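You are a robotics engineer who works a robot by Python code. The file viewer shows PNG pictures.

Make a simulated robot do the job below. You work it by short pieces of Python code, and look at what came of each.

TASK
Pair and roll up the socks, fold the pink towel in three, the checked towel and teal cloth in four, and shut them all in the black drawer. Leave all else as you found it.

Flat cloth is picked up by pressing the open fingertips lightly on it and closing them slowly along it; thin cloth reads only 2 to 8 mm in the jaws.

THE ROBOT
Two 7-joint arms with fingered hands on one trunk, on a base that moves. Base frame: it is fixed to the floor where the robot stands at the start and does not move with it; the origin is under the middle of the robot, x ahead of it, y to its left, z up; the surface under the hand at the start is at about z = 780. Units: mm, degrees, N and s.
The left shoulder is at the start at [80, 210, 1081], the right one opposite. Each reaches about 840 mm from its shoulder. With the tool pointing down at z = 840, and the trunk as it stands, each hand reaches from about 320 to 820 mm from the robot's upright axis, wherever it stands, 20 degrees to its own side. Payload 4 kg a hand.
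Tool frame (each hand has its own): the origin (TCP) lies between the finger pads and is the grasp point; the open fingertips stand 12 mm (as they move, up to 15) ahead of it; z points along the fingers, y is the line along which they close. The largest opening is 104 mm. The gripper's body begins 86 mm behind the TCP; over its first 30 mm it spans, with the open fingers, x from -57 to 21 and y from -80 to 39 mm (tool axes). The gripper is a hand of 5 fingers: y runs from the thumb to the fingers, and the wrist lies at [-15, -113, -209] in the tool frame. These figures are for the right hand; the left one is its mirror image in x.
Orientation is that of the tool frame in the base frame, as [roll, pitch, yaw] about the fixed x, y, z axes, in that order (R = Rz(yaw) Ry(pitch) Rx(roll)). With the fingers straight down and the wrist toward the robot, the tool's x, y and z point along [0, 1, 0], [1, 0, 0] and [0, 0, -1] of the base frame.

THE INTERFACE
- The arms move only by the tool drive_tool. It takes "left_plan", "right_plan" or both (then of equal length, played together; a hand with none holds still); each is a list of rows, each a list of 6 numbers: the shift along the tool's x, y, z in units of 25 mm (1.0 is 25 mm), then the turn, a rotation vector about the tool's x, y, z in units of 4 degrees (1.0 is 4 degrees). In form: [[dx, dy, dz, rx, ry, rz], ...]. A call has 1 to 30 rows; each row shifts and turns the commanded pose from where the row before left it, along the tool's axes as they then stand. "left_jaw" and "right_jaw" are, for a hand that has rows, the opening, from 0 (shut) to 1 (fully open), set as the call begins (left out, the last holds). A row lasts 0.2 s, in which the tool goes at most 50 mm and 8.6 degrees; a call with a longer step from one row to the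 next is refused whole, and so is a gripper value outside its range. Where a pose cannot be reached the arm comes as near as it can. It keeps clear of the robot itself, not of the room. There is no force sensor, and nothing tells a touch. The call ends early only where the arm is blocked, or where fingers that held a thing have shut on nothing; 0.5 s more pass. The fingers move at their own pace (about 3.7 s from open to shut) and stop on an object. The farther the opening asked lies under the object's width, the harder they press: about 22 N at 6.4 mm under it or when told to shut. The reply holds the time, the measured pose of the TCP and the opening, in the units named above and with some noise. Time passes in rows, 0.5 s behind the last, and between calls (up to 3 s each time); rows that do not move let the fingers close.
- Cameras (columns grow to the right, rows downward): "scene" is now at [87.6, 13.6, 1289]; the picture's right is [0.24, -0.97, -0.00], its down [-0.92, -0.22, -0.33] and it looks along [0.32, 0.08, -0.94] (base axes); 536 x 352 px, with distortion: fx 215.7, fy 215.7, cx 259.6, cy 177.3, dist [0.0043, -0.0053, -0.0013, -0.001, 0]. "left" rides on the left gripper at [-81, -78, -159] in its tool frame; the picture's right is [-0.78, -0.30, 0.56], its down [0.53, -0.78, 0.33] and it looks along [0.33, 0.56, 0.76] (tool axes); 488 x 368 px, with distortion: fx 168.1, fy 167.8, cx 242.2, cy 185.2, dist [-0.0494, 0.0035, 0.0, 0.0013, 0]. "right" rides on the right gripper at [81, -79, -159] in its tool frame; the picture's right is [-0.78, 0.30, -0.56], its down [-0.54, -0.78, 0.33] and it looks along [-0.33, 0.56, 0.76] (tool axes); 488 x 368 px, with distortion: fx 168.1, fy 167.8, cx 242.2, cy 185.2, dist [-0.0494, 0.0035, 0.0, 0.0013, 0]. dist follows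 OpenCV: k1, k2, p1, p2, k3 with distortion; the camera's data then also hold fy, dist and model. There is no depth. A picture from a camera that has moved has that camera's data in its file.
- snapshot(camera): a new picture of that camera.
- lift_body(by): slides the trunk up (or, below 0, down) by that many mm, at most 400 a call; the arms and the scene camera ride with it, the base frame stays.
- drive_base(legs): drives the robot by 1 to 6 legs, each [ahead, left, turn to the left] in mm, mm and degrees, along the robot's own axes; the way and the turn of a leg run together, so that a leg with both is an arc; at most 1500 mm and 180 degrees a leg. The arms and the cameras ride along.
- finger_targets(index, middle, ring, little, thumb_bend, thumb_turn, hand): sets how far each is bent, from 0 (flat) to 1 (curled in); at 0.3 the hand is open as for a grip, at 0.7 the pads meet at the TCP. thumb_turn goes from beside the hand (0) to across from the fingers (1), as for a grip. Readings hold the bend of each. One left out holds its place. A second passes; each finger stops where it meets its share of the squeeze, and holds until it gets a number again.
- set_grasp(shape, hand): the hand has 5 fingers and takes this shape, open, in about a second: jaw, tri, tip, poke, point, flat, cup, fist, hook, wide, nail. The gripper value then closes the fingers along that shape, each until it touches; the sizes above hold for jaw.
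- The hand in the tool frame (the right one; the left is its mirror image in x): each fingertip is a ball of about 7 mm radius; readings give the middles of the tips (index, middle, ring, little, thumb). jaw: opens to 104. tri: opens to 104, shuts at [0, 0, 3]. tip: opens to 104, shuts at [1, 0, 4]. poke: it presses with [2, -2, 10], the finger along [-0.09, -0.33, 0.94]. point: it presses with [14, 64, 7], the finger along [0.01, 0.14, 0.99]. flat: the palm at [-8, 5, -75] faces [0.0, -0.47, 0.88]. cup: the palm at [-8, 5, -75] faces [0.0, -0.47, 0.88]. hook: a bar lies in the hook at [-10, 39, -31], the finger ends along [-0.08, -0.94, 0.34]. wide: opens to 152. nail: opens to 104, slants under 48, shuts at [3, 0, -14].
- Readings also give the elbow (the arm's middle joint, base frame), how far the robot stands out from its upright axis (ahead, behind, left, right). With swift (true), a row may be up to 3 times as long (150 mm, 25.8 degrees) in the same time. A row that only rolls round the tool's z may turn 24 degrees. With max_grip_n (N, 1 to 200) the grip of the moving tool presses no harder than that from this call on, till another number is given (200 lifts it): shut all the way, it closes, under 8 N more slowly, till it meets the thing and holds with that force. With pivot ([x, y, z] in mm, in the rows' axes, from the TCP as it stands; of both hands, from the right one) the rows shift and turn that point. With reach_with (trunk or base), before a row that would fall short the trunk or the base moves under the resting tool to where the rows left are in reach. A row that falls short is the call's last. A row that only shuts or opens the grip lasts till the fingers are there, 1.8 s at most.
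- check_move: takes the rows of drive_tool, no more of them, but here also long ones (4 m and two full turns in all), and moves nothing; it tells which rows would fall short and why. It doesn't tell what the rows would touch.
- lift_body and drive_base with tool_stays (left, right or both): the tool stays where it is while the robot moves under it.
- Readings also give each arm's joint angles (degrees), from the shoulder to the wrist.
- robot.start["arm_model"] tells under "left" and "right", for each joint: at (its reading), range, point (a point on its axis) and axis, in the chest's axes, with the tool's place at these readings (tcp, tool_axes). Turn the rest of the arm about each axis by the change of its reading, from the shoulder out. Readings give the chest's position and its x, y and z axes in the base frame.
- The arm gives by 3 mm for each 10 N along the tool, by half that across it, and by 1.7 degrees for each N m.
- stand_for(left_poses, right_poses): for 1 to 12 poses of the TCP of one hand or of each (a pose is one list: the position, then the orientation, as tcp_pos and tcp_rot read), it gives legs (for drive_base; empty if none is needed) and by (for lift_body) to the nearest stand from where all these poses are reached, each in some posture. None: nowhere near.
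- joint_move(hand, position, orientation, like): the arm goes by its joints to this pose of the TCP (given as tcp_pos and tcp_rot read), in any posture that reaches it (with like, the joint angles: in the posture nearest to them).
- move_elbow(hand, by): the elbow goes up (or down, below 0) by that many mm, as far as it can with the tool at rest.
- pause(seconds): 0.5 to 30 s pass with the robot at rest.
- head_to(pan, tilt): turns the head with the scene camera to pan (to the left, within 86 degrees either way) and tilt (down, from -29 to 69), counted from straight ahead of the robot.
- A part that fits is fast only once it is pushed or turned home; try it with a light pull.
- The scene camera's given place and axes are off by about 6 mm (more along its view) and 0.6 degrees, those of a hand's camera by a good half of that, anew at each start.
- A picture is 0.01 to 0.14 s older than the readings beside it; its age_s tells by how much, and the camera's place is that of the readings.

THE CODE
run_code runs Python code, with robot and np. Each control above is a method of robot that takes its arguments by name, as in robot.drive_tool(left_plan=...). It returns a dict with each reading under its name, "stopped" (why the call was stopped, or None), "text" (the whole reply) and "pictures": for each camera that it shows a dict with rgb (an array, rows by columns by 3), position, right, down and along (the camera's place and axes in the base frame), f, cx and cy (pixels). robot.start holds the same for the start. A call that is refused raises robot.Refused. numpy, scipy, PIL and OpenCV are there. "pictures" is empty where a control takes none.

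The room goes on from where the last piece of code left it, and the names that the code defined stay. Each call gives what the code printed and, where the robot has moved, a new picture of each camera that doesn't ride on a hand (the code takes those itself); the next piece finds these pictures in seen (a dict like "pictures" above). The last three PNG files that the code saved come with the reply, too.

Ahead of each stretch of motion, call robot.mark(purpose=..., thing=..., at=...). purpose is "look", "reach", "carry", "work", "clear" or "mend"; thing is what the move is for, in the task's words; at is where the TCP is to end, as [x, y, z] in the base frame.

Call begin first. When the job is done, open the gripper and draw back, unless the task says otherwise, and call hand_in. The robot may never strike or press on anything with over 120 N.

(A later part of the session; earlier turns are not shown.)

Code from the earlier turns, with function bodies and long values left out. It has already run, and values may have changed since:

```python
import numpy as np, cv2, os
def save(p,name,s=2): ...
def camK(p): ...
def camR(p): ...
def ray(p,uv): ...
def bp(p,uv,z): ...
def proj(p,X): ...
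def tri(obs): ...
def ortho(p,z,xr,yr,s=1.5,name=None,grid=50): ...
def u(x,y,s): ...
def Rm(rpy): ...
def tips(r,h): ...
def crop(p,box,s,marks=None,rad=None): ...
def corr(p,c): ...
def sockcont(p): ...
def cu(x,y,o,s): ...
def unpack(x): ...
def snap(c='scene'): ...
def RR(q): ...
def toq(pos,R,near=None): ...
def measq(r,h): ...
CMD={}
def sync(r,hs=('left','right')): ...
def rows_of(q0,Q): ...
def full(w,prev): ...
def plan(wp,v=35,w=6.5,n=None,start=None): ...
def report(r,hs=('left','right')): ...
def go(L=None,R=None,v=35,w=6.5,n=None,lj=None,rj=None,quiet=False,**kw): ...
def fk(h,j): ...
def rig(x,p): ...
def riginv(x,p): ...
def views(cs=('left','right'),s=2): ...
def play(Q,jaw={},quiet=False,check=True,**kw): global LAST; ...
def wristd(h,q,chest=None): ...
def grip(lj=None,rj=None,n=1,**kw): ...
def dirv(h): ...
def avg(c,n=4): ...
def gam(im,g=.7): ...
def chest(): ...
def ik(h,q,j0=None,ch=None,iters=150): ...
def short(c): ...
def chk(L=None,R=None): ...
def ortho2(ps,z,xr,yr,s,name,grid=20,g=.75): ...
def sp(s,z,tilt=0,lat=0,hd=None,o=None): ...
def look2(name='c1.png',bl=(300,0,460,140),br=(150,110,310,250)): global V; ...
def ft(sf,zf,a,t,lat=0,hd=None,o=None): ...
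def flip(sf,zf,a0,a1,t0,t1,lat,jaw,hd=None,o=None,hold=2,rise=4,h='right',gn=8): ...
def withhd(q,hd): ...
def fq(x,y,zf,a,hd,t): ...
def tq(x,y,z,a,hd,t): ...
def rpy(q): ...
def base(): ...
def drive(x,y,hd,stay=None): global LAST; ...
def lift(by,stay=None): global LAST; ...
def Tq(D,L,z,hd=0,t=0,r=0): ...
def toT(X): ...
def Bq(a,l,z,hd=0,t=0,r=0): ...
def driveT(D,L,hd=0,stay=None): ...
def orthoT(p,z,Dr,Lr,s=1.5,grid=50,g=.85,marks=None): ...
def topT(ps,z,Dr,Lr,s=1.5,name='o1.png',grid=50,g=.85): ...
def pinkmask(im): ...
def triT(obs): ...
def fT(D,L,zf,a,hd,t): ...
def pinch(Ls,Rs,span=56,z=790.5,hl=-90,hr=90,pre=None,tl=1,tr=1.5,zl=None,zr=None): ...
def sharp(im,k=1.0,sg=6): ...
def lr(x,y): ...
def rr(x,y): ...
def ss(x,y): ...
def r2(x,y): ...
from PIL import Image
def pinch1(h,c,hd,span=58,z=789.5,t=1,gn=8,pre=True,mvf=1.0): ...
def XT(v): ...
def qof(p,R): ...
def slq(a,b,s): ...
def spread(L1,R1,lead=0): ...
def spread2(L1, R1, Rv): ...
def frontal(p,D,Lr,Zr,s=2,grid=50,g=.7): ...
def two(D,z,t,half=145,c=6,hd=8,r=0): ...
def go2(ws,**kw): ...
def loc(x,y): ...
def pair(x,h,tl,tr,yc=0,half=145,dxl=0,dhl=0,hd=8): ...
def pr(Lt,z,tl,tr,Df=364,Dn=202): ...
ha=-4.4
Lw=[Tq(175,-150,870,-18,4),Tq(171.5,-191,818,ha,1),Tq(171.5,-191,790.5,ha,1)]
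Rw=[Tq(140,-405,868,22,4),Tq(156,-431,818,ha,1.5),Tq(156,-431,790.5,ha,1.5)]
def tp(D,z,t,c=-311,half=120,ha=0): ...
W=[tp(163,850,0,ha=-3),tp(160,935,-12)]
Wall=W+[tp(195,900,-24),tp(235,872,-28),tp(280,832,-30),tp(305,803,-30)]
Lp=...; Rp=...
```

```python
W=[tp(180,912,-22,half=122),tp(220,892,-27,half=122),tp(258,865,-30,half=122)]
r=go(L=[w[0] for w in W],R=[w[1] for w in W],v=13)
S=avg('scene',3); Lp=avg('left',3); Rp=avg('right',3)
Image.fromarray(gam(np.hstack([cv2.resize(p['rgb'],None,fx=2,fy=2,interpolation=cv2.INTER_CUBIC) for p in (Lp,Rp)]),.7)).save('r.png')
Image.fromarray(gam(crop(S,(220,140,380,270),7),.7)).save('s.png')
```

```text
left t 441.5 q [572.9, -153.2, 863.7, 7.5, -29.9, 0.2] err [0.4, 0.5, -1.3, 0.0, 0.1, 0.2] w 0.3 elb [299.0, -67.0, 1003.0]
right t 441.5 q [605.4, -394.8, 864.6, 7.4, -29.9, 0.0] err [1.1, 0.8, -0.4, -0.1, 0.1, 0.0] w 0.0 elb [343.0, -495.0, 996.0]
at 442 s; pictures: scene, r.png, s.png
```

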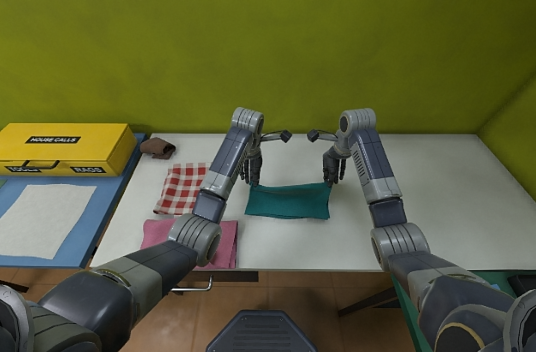

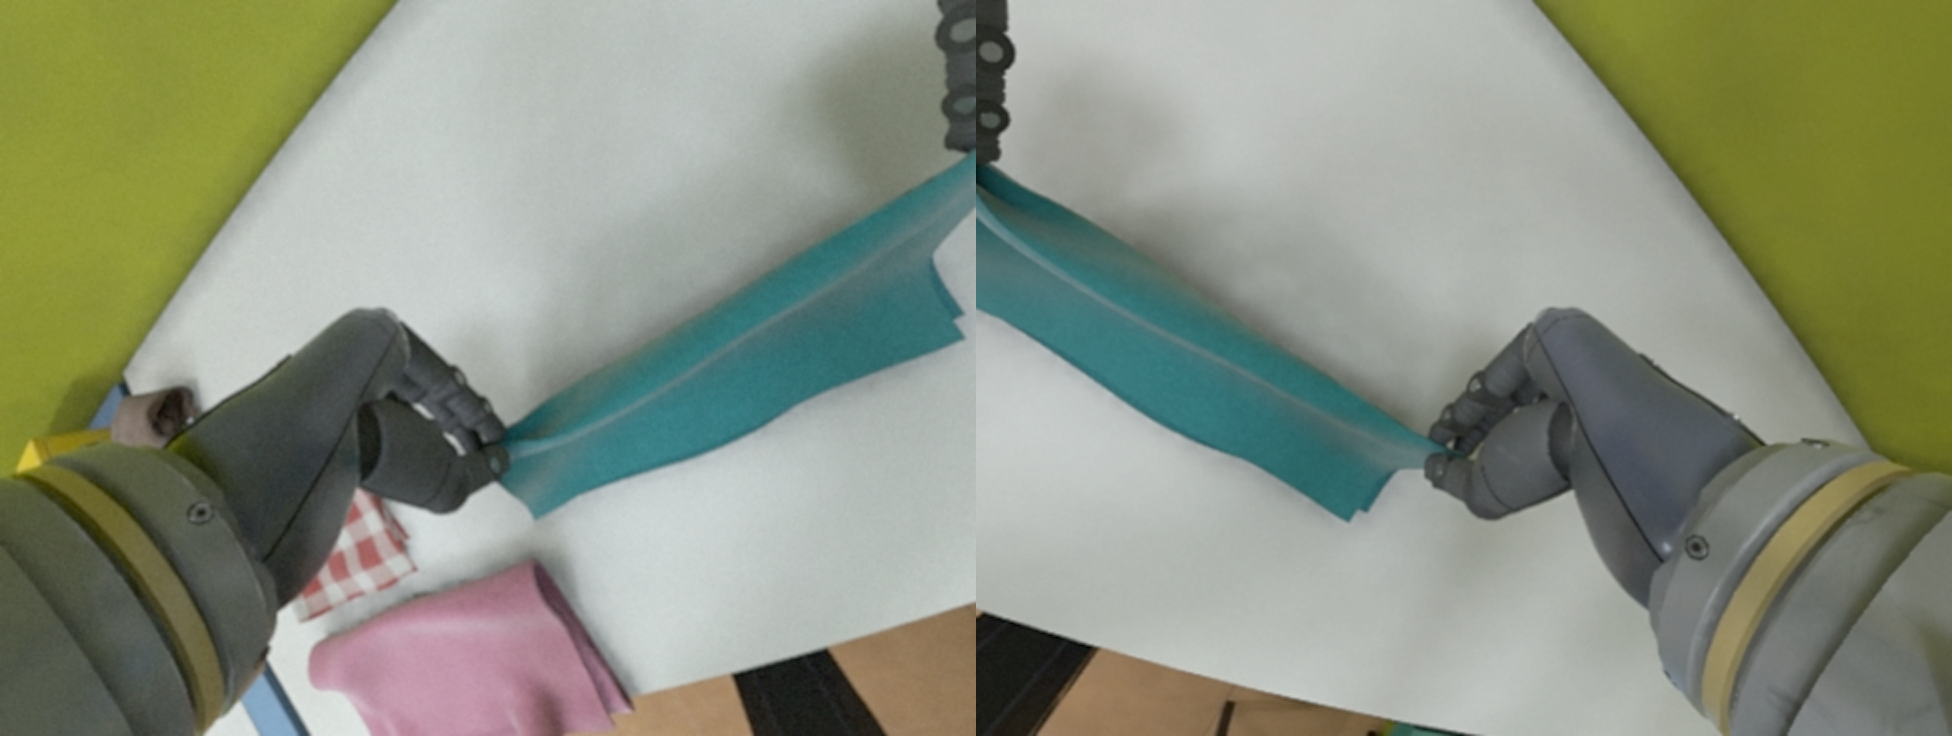

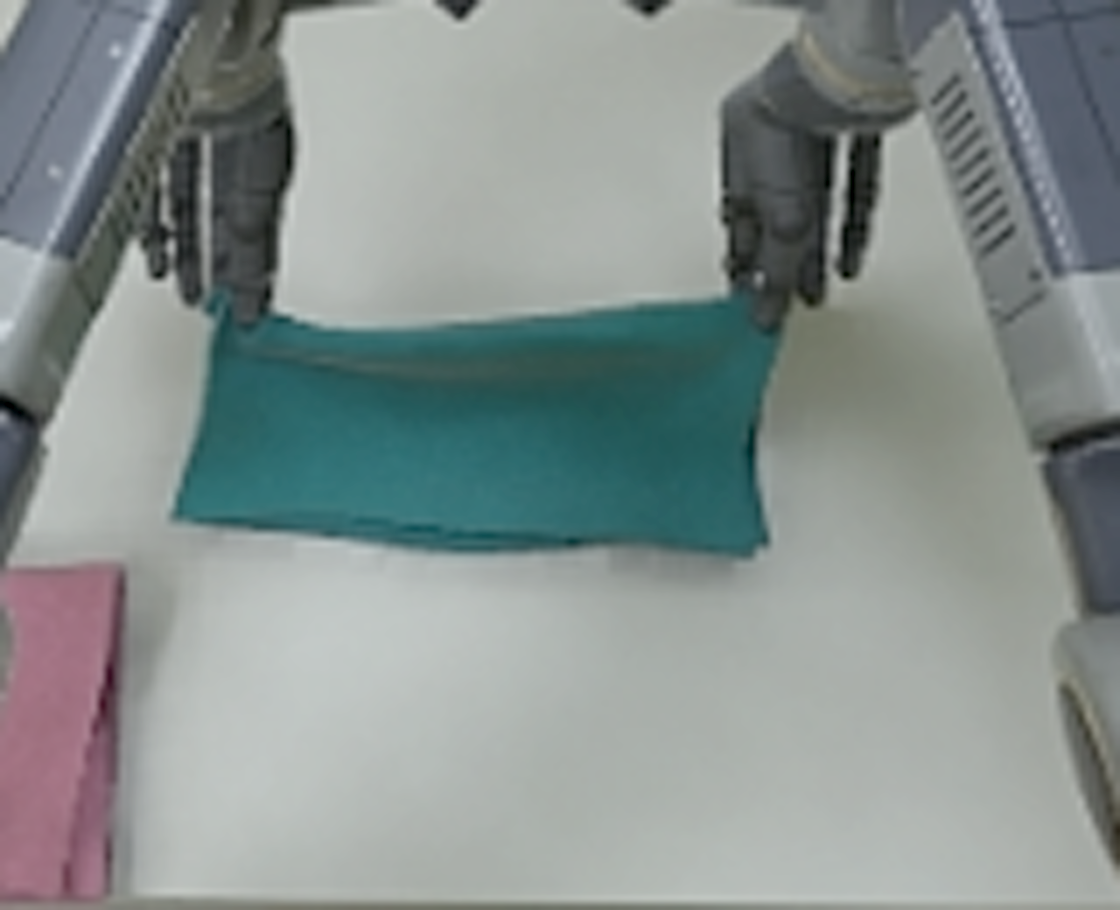

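```python
W=[tp(288,832,-30,half=122),tp(306,803,-30,half=122)]
r=go(L=[w[0] for w in W],R=[w[1] for w in W],v=14)
robot.mark(purpose='clear',thing='teal cloth',at=tp(335,880,-10)[1][:3].round().tolist())
w=tp(322,806,-30,half=122); r=go(L=w[0],R=w[1],n=6,lj=.28,rj=.28,quiet=True)
W=[tp(342,820,-26,half=122),tp(335,880,-8,half=125)]
r=go(L=[w[0] for w in W],R=[w[1] for w in W],v=[12,25])
S=avg('scene',6); Lp=avg('left',3); Rp=avg('right',3)
Image.fromarray(gam(np.hstack([cv2.resize(p['rgb'],None,fx=2,fy=2,interpolation=cv2.INTER_CUBIC) for p in (Lp,Rp)]),.7)).save('r.png')
topT([S],785,(120,380),(-490,-120),s=3,name='o1.png',grid=20,g=.7)
```

```text
left t 443.7 q [620.2, -146.7, 801.5, 7.5, -29.9, 0.2] err [0.1, 0.7, -1.5, 0.0, 0.1, 0.2] w 0.3 elb [326.0, -70.0, 1037.0]
right t 443.7 q [652.7, -389.1, 802.2, 7.4, -29.9, 0.0] err [0.8, 0.3, -0.8, -0.1, 0.1, 0.0] w 0.0 elb [366.0, -477.0, 1017.0]
left t 448.1 q [647.8, -139.6, 879.7, 7.4, -8.3, 0.0] err [-0.6, 1.1, -0.3, -0.1, -0.3, 0.0] w 27.7 elb [291.0, -58.0, 995.0]
right t 448.1 q [680.6, -387.9, 880.1, 7.5, -8.3, 0.0] err [-0.4, 0.6, 0.1, 0.0, -0.3, 0.0] w 28.4 elb [334.0, -500.0, 990.0]
at 448 s; pictures: scene, r.png, o1.png
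```

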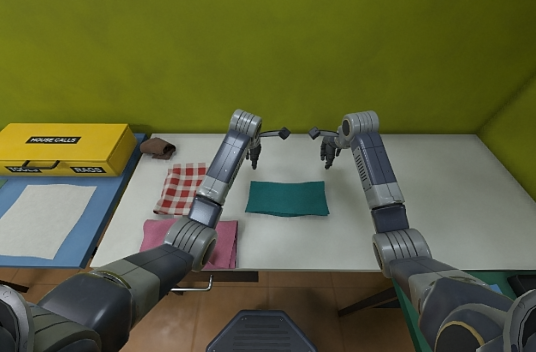

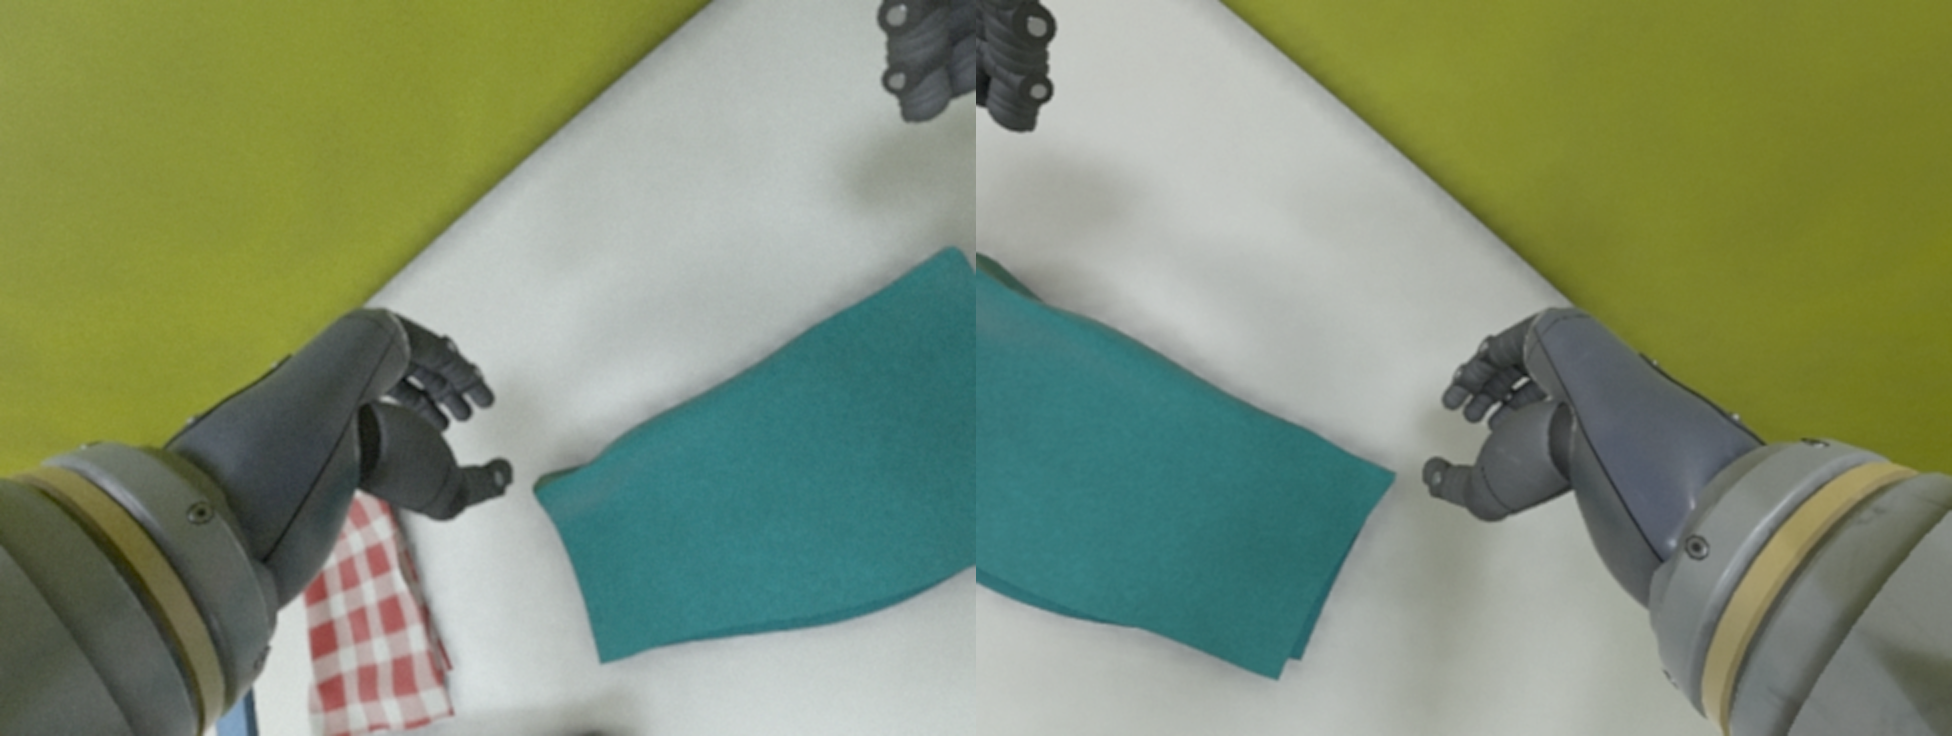

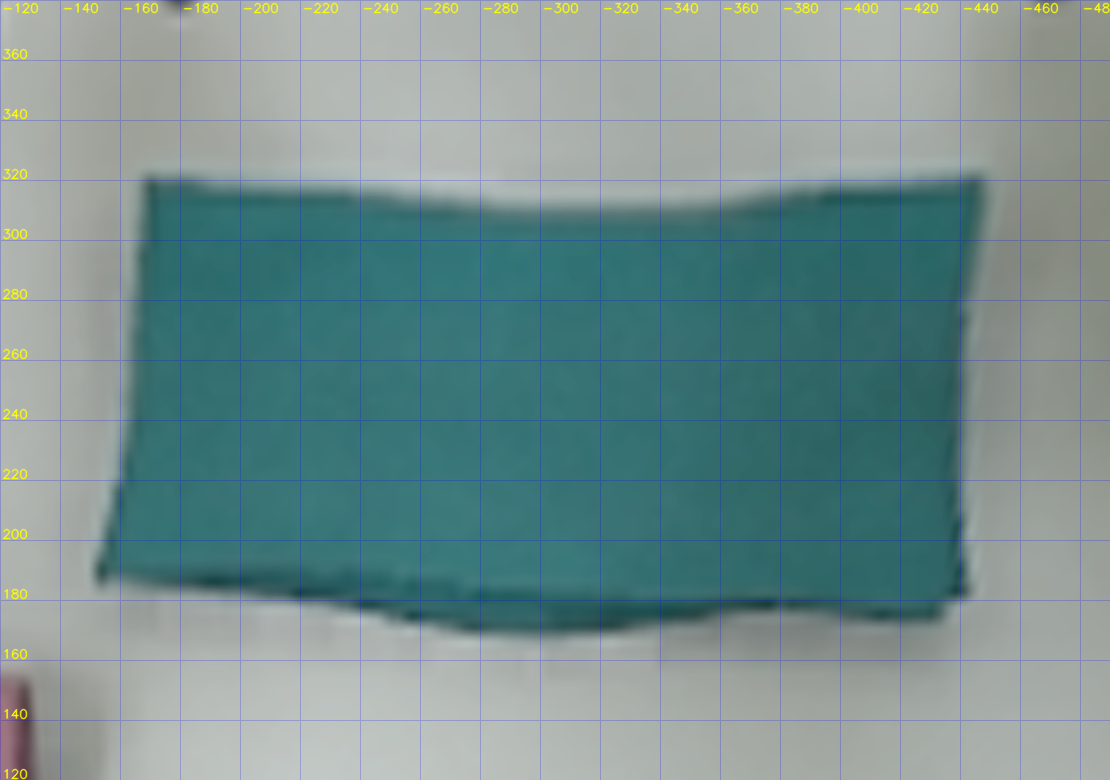

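```python
def full_chk(Lw,Rw,v=30,w=8):
    Q=plan({'left':Lw,'right':Rw},v,w); N=len(Q['left'])
    if N>30:
        idx=np.linspace(0,N-1,30).round().astype(int); Q={h:Q[h][idx] for h in Q}
    c=robot.check_move(**{h+'_plan':rows_of(CMD[h],Q[h]) for h in Q}); print(N,c['text'].split('\n')[0][:300]); return 'fall short' not in c['text']
for rl,rr in ((0,0),(0,-8),(0,-14),(-6,-12)):
    Lw=[Tq(320,-240,880,-55,0),Tq(285,-305,840,-95,1,rl),Tq(285,-305,793,-95,1,rl)]
    Rw=[Tq(230,-400,880,50,0),Tq(195,-297,840,85,1.5,rr),Tq(195,-297,793,85,1.5,rr)]
    print(rl,rr,RR(Lw[-1])[:,2].round(2),RR(Rw[-1])[:,2].round(2)); full_chk(Lw,Rw)
```

```text
0 0 [ 0.   -0.02 -1.  ] [-0.    0.03 -1.  ]
17 every row is in reach
0 -8 [ 0.   -0.02 -1.  ] [ 0.14  0.03 -0.99]
17 every row is in reach
0 -14 [ 0.   -0.02 -1.  ] [ 0.24  0.04 -0.97]
17 every row is in reach
-6 -12 [-0.1  -0.02 -0.99] [ 0.21  0.03 -0.98]
18 left hand would fall short: row 18 (row 18: joint 4 at its end (1 is at the shoulder); short by 27.0 mm and 0.0 degrees; the last pose is in reach with the trunk moved by -50.0 mm; with reach_with the robot looks for a place from which the rows are in reach)
at 448 s; pictures: scene
```

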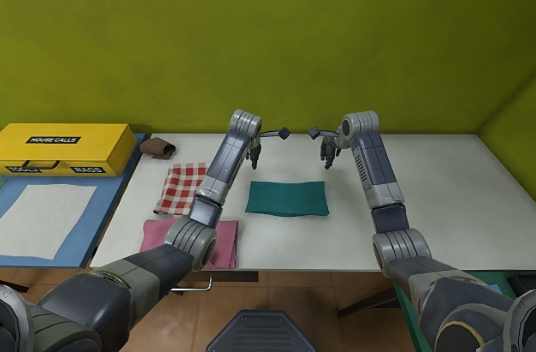

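```python
robot.mark(purpose='reach',thing='teal cloth',at=Tq(195,-297,840)[:3].round().tolist())
r=lift(-70,'both')
Lw=[Tq(325,-235,878,-55,0),Tq(285,-305,838,-95,1,0)]
Rw=[Tq(230,-405,878,50,0),Tq(195,-297,838,85,1.5,-7)]
if full_chk(Lw,Rw):
    r=go(L=Lw,R=Rw,v=30,w=8,lj=54/104,rj=54/104)
    S=avg('scene',3); Lp=avg('left',3); Rp=avg('right',3)
    Image.fromarray(gam(np.hstack([cv2.resize(p['rgb'],None,fx=2,fy=2,interpolation=cv2.INTER_CUBIC) for p in (Lp,Rp)]),.7)).save('r.png')
    topT([Lp,Rp],787,(140,350),(-470,-130),s=2.6,name='o1.png',grid=20,g=.7)
```

```text
chest z 1140.9
left t 449.9 q [648.1, -139.6, 880.3, 7.4, -8.2, -0.1] err [0.0, 0.0, 0.0, 0.0, 0.0, 0.0] w 27.7 elb [314.0, -61.0, 950.0]
right t 449.9 q [680.7, -387.8, 880.9, 7.5, -8.3, 0.0] err [0.0, 0.0, 0.0, 0.0, 0.0, 0.0] w 28.4 elb [360.0, -505.0, 946.0]
12 every row is in reach
left t 453.4 q [615.9, -264.8, 835.7, -87.5, 1.0, -0.1] err [1.5, 0.4, -2.3, 0.0, -0.0, -0.1] w 51.8 elb [339.0, -69.0, 985.0]
right t 453.4 q [525.2, -269.1, 835.8, 92.5, 1.7, -7.2] err [1.1, -0.1, -2.2, 0.0, 0.2, -0.2] w 51.8 elb [288.0, -507.0, 887.0]
at 453 s; pictures: scene, r.png, o1.png
```

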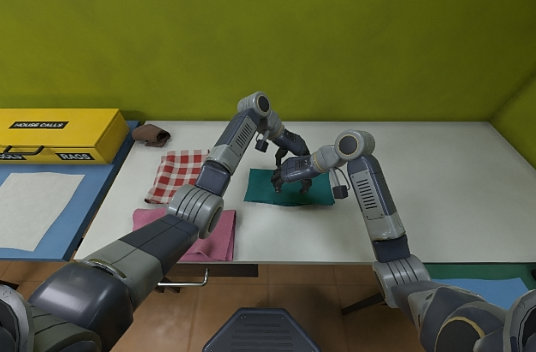

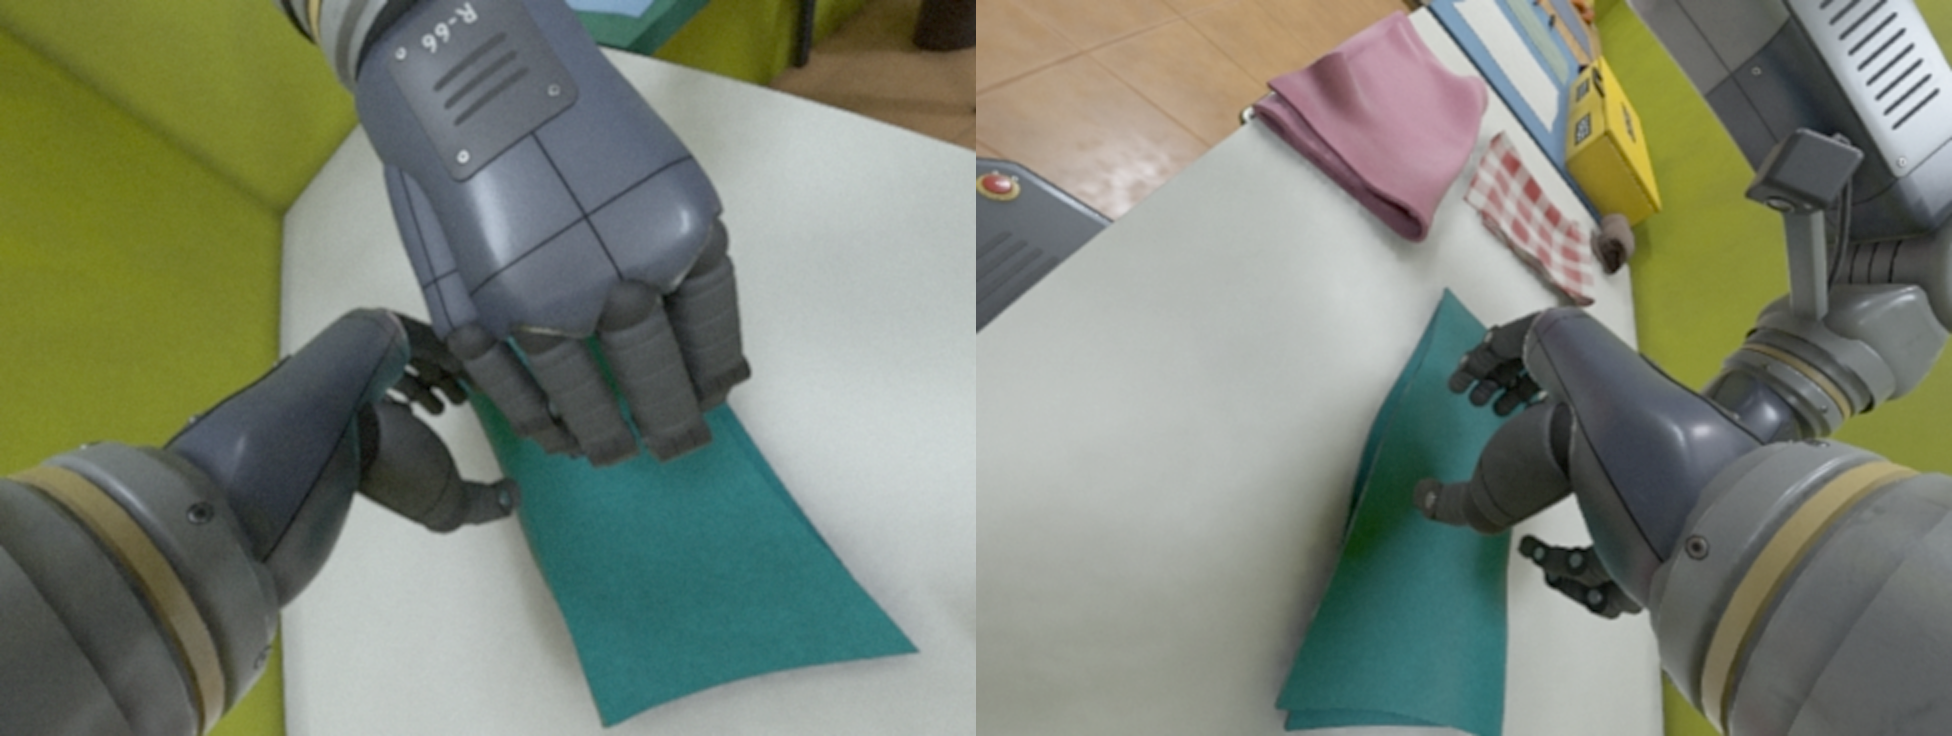

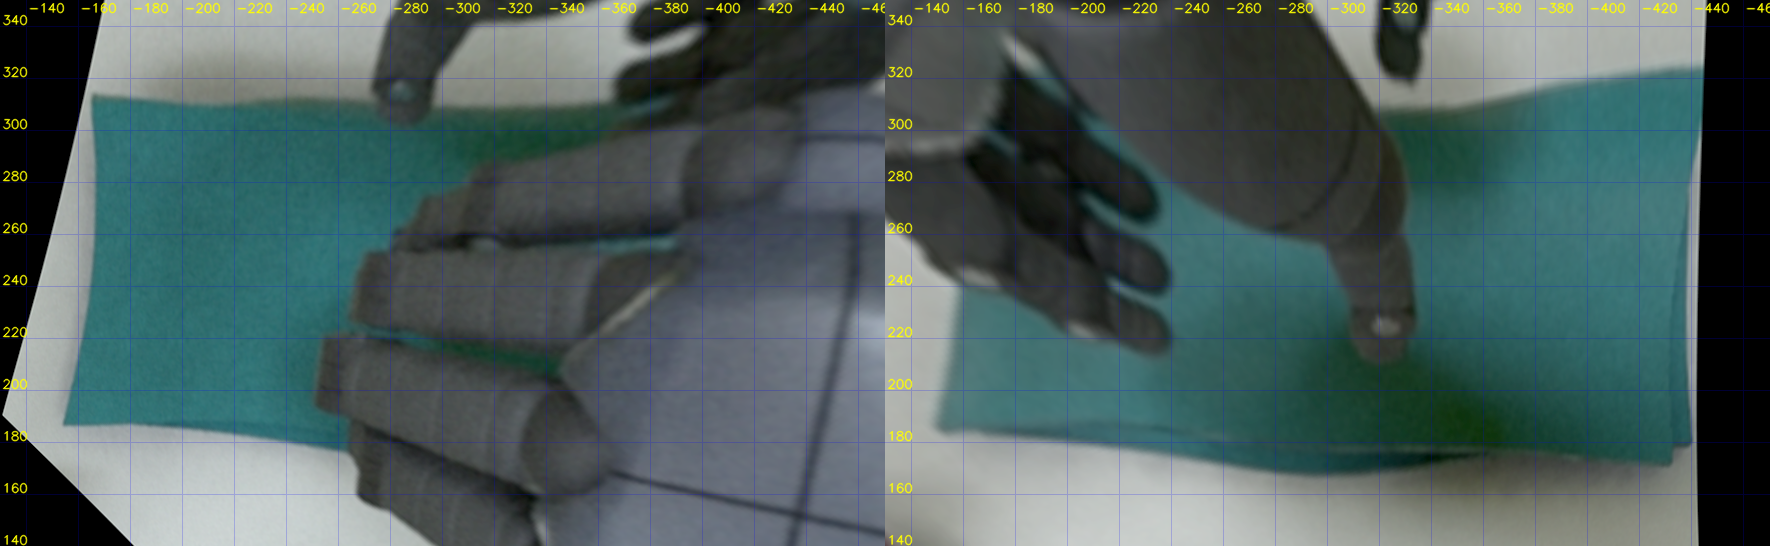

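```python
r=go(L=[Tq(284,-305,816,-95,1),Tq(284,-305,795.5,-95,1)],R=[Tq(194.5,-296,816,85,1.5,-7),Tq(194.5,-296,795.5,85,1.5,-7)],v=[20,10])
robot.mark(purpose='work',thing='teal cloth',at=Tq(194.5,-296,796)[:3].round().tolist())
r=grip(0,0,n=8,max_grip_n=9,quiet=True); r=grip(0,0)
print(r['left_fingertips'],r['right_fingertips'])
S=avg('scene',3); Lp=avg('left',3); Rp=avg('right',3)
Image.fromarray(gam(np.hstack([crop(Lp,(190,150,488,368),3),crop(Rp,(70,150,368,368),3)]),.7)).save('r.png')
topT([Lp,Rp],785,(140,350),(-470,-130),s=2.6,name='o1.png',grid=20,g=.7)
```

```text
left t 454.7 q [614.6, -264.8, 796.9, -87.5, 1.1, 0.1] err [1.2, 0.5, 1.4, -0.0, 0.1, 0.1] w 53.8 elb [333.0, -70.0, 977.0]
right t 454.7 q [524.3, -267.9, 797.4, 92.4, 1.6, -7.5] err [0.8, 0.2, 1.9, -0.1, 0.1, -0.5] w 52.1 elb [269.0, -503.0, 876.0]
left t 459.1 q [614.9, -264.8, 797.8, -87.4, 1.1, 0.1] err [1.5, 0.5, 2.3, 0.1, 0.1, 0.1] w 0.0 elb [333.0, -70.0, 977.0]
right t 459.1 q [525.1, -267.6, 798.0, 92.5, 1.7, -7.7] err [1.6, 0.5, 2.5, 0.0, 0.2, -0.7] w 1.7 elb [270.0, -503.0, 876.0]
[[-7.5, 4.3, 4.7], [11.2, 3.4, 4.6], [26.9, 0.5, 0.9], [43.1, 2.2, -12.4], [0.3, -17.8, 4.3]] [[6.4, 6.0, 3.4], [-11.1, 3.9, 4.2], [-27.5, 1.5, 1.4], [-42.9, 2.5, -12.8], [-1.9, -14.7, 2.9]]
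at 459 s; pictures: scene, r.png, o1.png
```

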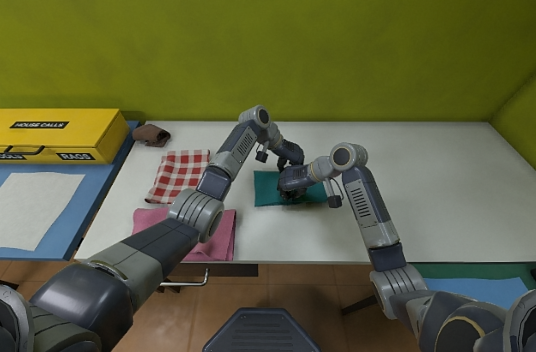

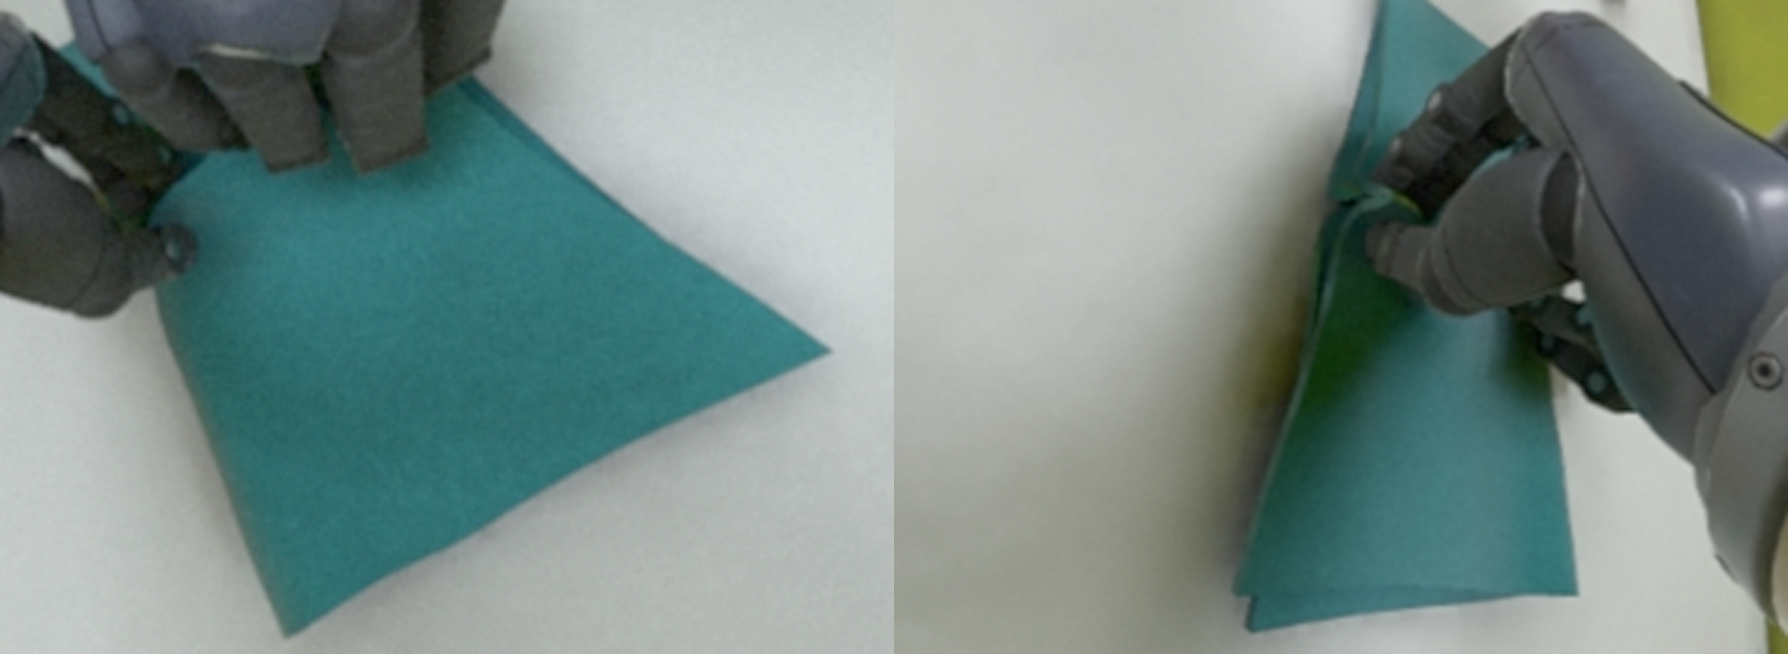

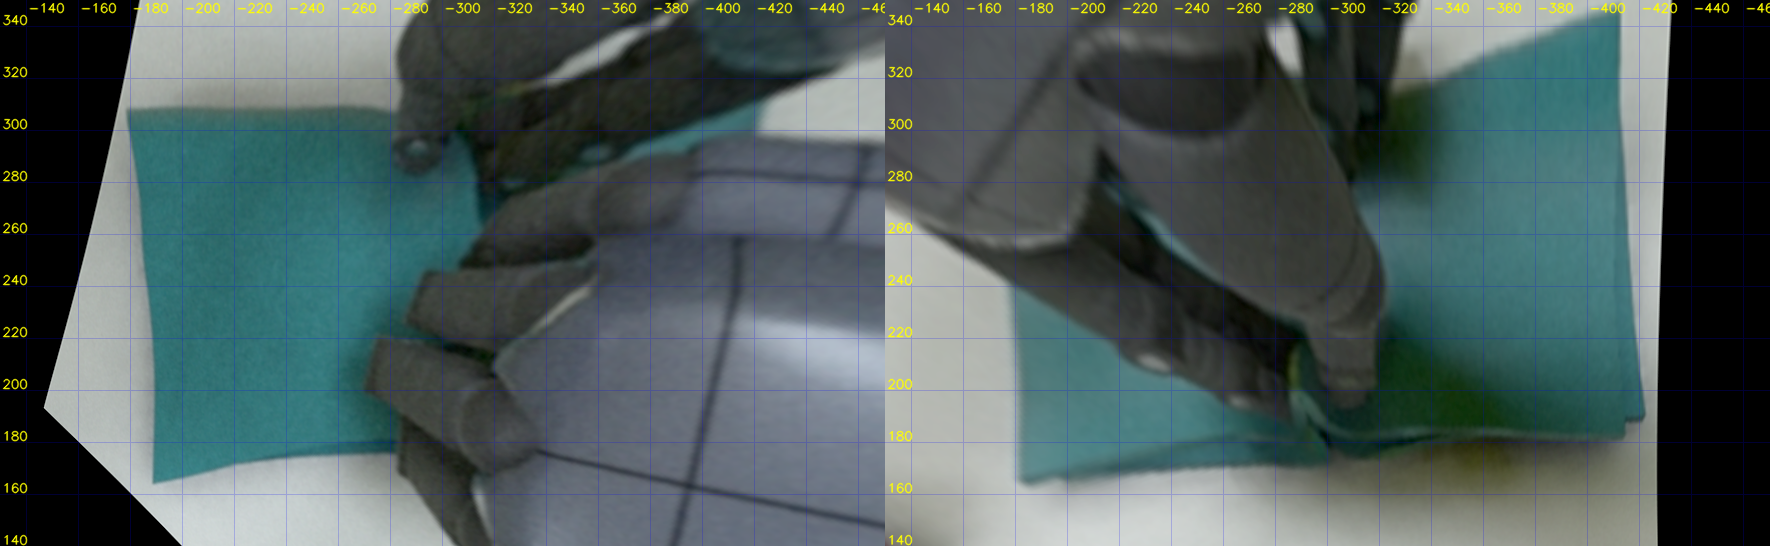

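```python
def pr2(Lt,z,t,dL=0,D=197): return Tq(D+89.5,Lt+dL,z,-92,t),Tq(D,Lt,z,88,-t,-7)
W=[pr2(-292,850,0,-8,195),pr2(-255,930,10,-8)]
Wall=W+[pr2(-232,905,22,-8),pr2(-190,885,27,-8),pr2(-135,845,28,-8),pr2(-100,808,28,-8)]
if full_chk([w[0] for w in Wall],[w[1] for w in Wall],16,6):
    r=go(L=[w[0] for w in W],R=[w[1] for w in W],v=18)
    print(r['left_fingertips'][4],r['right_fingertips'][4])
    for i in range(6): snap('scene')
    S=avg('scene',3); Lp=avg('left',3); Rp=avg('right',3)
    Image.fromarray(gam(np.hstack([cv2.resize(p['rgb'],None,fx=2,fy=2,interpolation=cv2.INTER_CUBIC) for p in (Lp,Rp)]),.7)).save('r.png')
    Image.fromarray(gam(crop(S,(220,110,340,230),8),.7)).save('s.png')
```

```text
22 every row is in reach
left t 461.7 q [610.9, -222.7, 928.1, -84.5, 9.7, 0.4] err [0.5, 0.7, -1.9, 0.0, -0.3, 0.4] w 0.0 elb [340.0, -44.0, 982.0]
right t 461.7 q [521.3, -226.6, 928.5, 95.7, -9.8, -7.0] err [0.7, 0.5, -1.5, 0.2, 0.2, -0.0] w 0.0 elb [373.0, -476.0, 955.0]
[0.6, -16.6, 3.2] [-1.0, -13.4, 3.7]
at 465 s; pictures: scene, r.png, s.png
```

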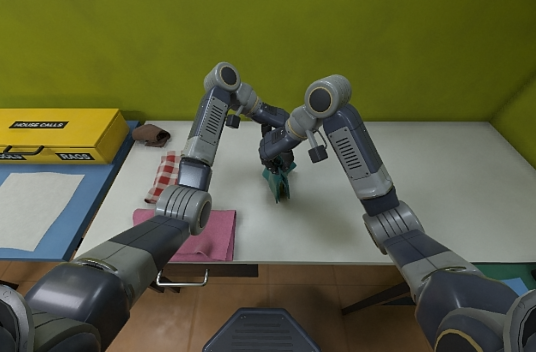

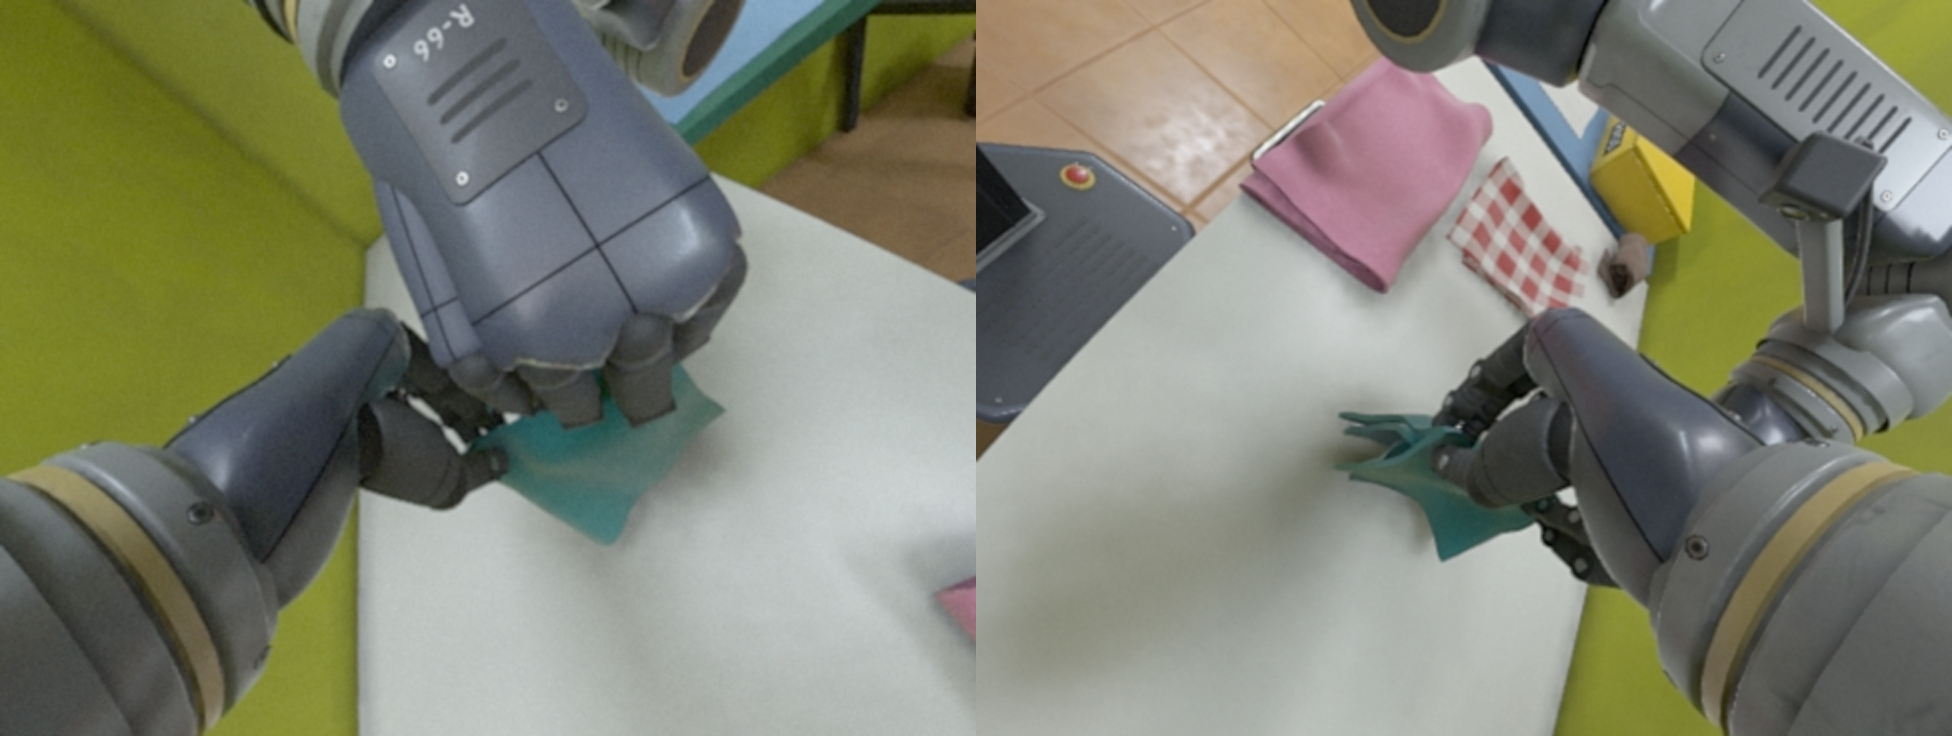

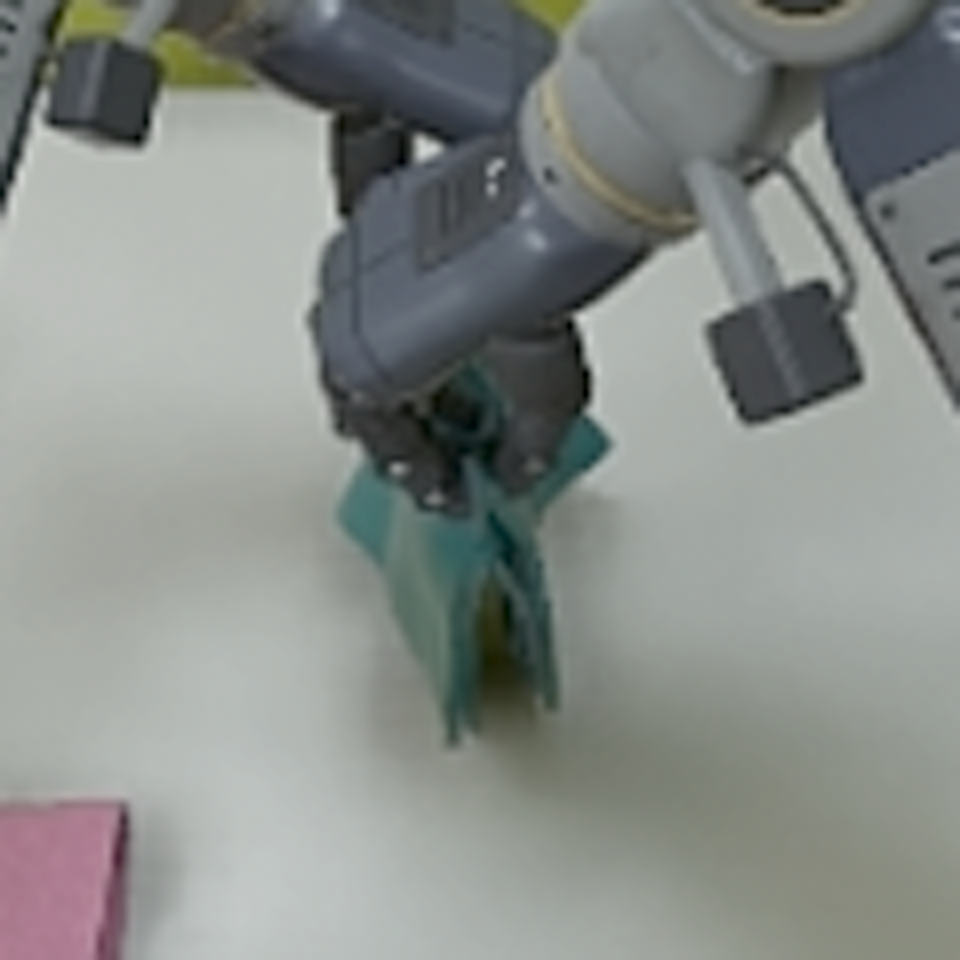

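```python
W=[pr2(-245,915,27,-8),pr2(-210,893,34,-8),pr2(-160,866,33,-8)]
r=go(L=[w[0] for w in W],R=[w[1] for w in W],v=13)
S=avg('scene',3); Lp=avg('left',3); Rp=avg('right',3)
Image.fromarray(gam(np.hstack([cv2.resize(p['rgb'],None,fx=2,fy=2,interpolation=cv2.INTER_CUBIC) for p in (Lp,Rp)]),.7)).save('r.png')
Image.fromarray(gam(crop(S,(190,110,320,230),8),.7)).save('s.png')
```

```text
left t 467.9 q [598.4, -128.7, 864.1, -84.2, 33.2, 0.0] err [0.4, 0.5, -1.9, 0.3, 0.2, 0.0] w 0.0 elb [302.0, 1.0, 937.0]
right t 467.9 q [509.2, -132.6, 864.0, 95.1, -33.2, -7.7] err [1.0, 0.3, -2.0, -0.4, -0.2, -0.7] w 0.0 elb [403.0, -387.9, 1012.0]
at 468 s; pictures: scene, r.png, s.png
```

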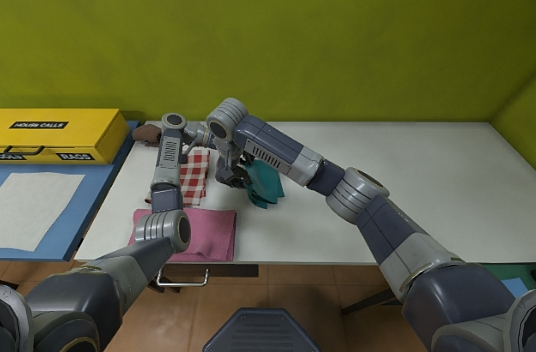

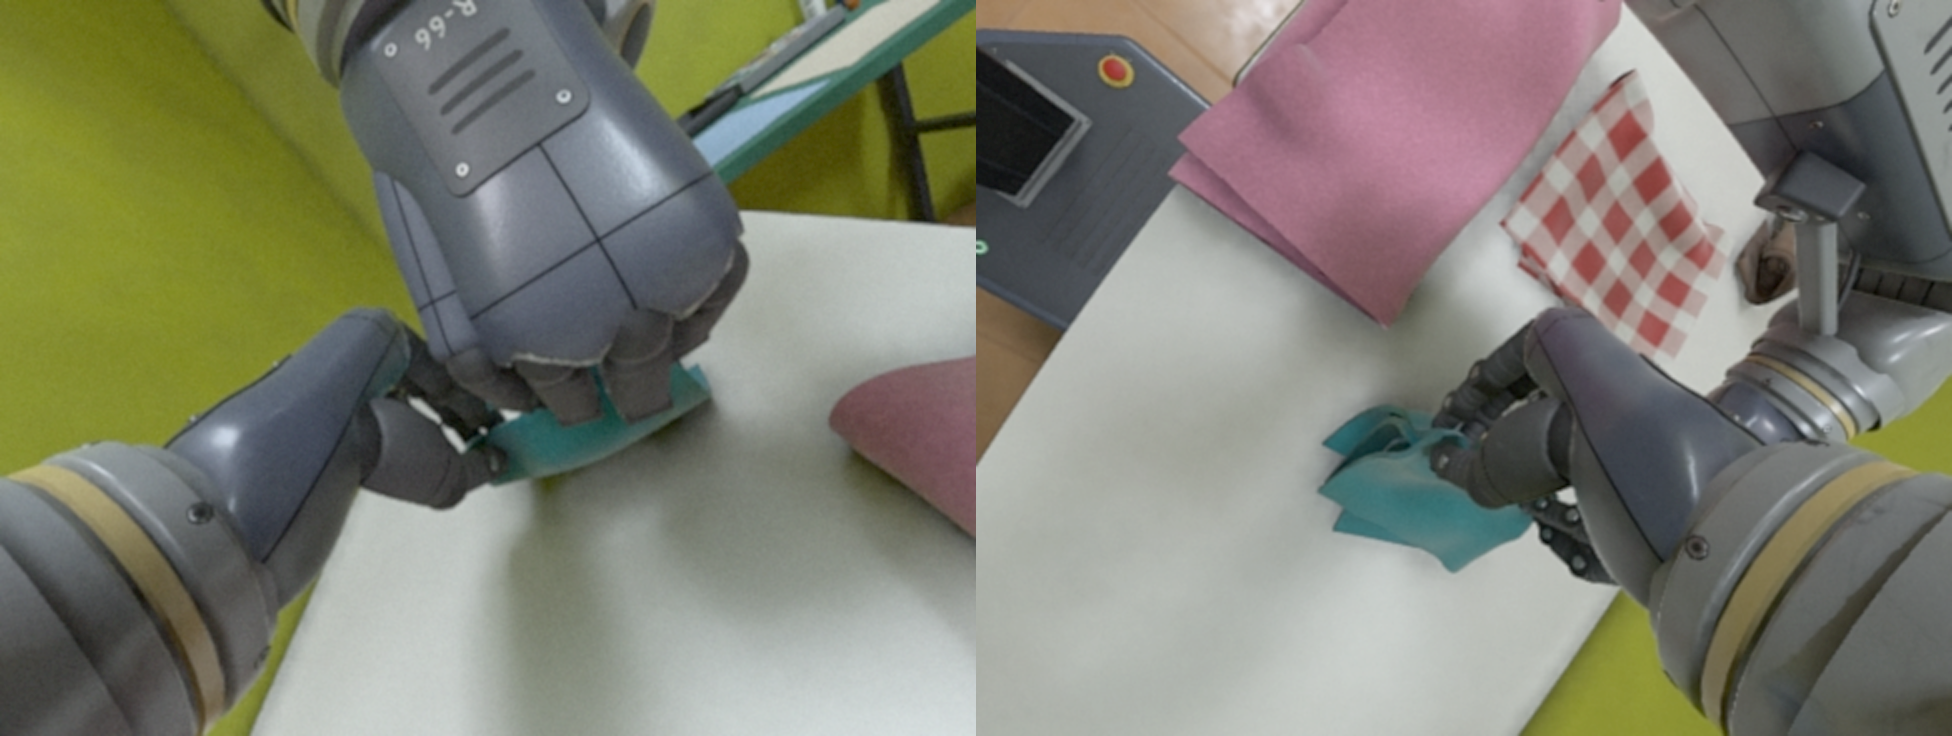

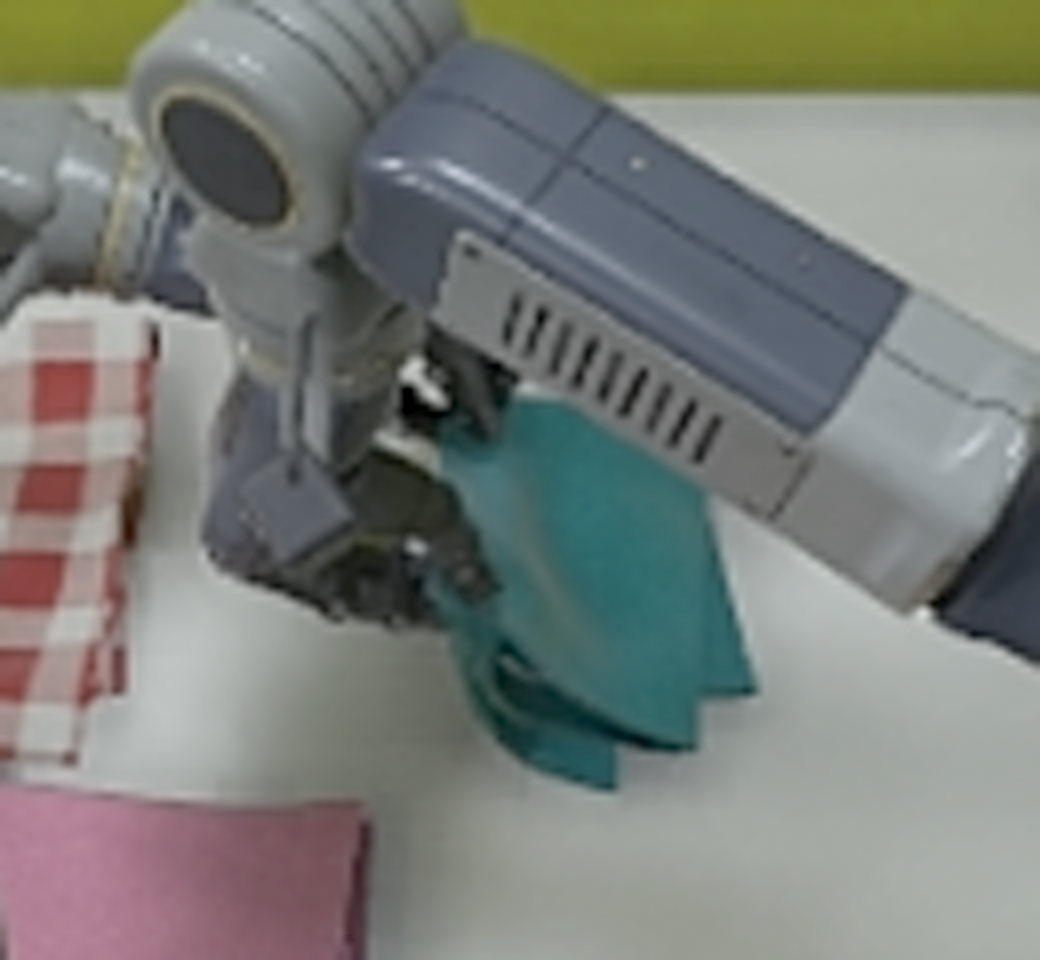

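```python
W=[pr2(-122,835,33,-8),pr2(-98,808,34,-8)]
r=go(L=[w[0] for w in W],R=[w[1] for w in W],v=13)
S=avg('scene',3); Lp=avg('left',3); Rp=avg('right',3)
Image.fromarray(gam(np.hstack([cv2.resize(p['rgb'],None,fx=2,fy=2,interpolation=cv2.INTER_CUBIC) for p in (Lp,Rp)]),.7)).save('r.png')
topT([S,Rp],788,(140,360),(-280,-40),s=3.4,name='o1.png',grid=20,g=.7)
```

```text
left t 469.8 q [590.2, -67.0, 807.6, -84.2, 34.0, 0.0] err [0.3, 0.7, -0.4, 0.3, 0.0, 0.0] w 0.0 elb [302.0, 34.0, 945.0]
right t 469.8 q [501.1, -71.1, 805.9, 95.3, -34.1, -7.4] err [1.0, 0.3, -2.1, -0.2, -0.1, -0.4] w 0.0 elb [383.0, -331.0, 1010.9]
at 470 s; pictures: scene, r.png, o1.png
```

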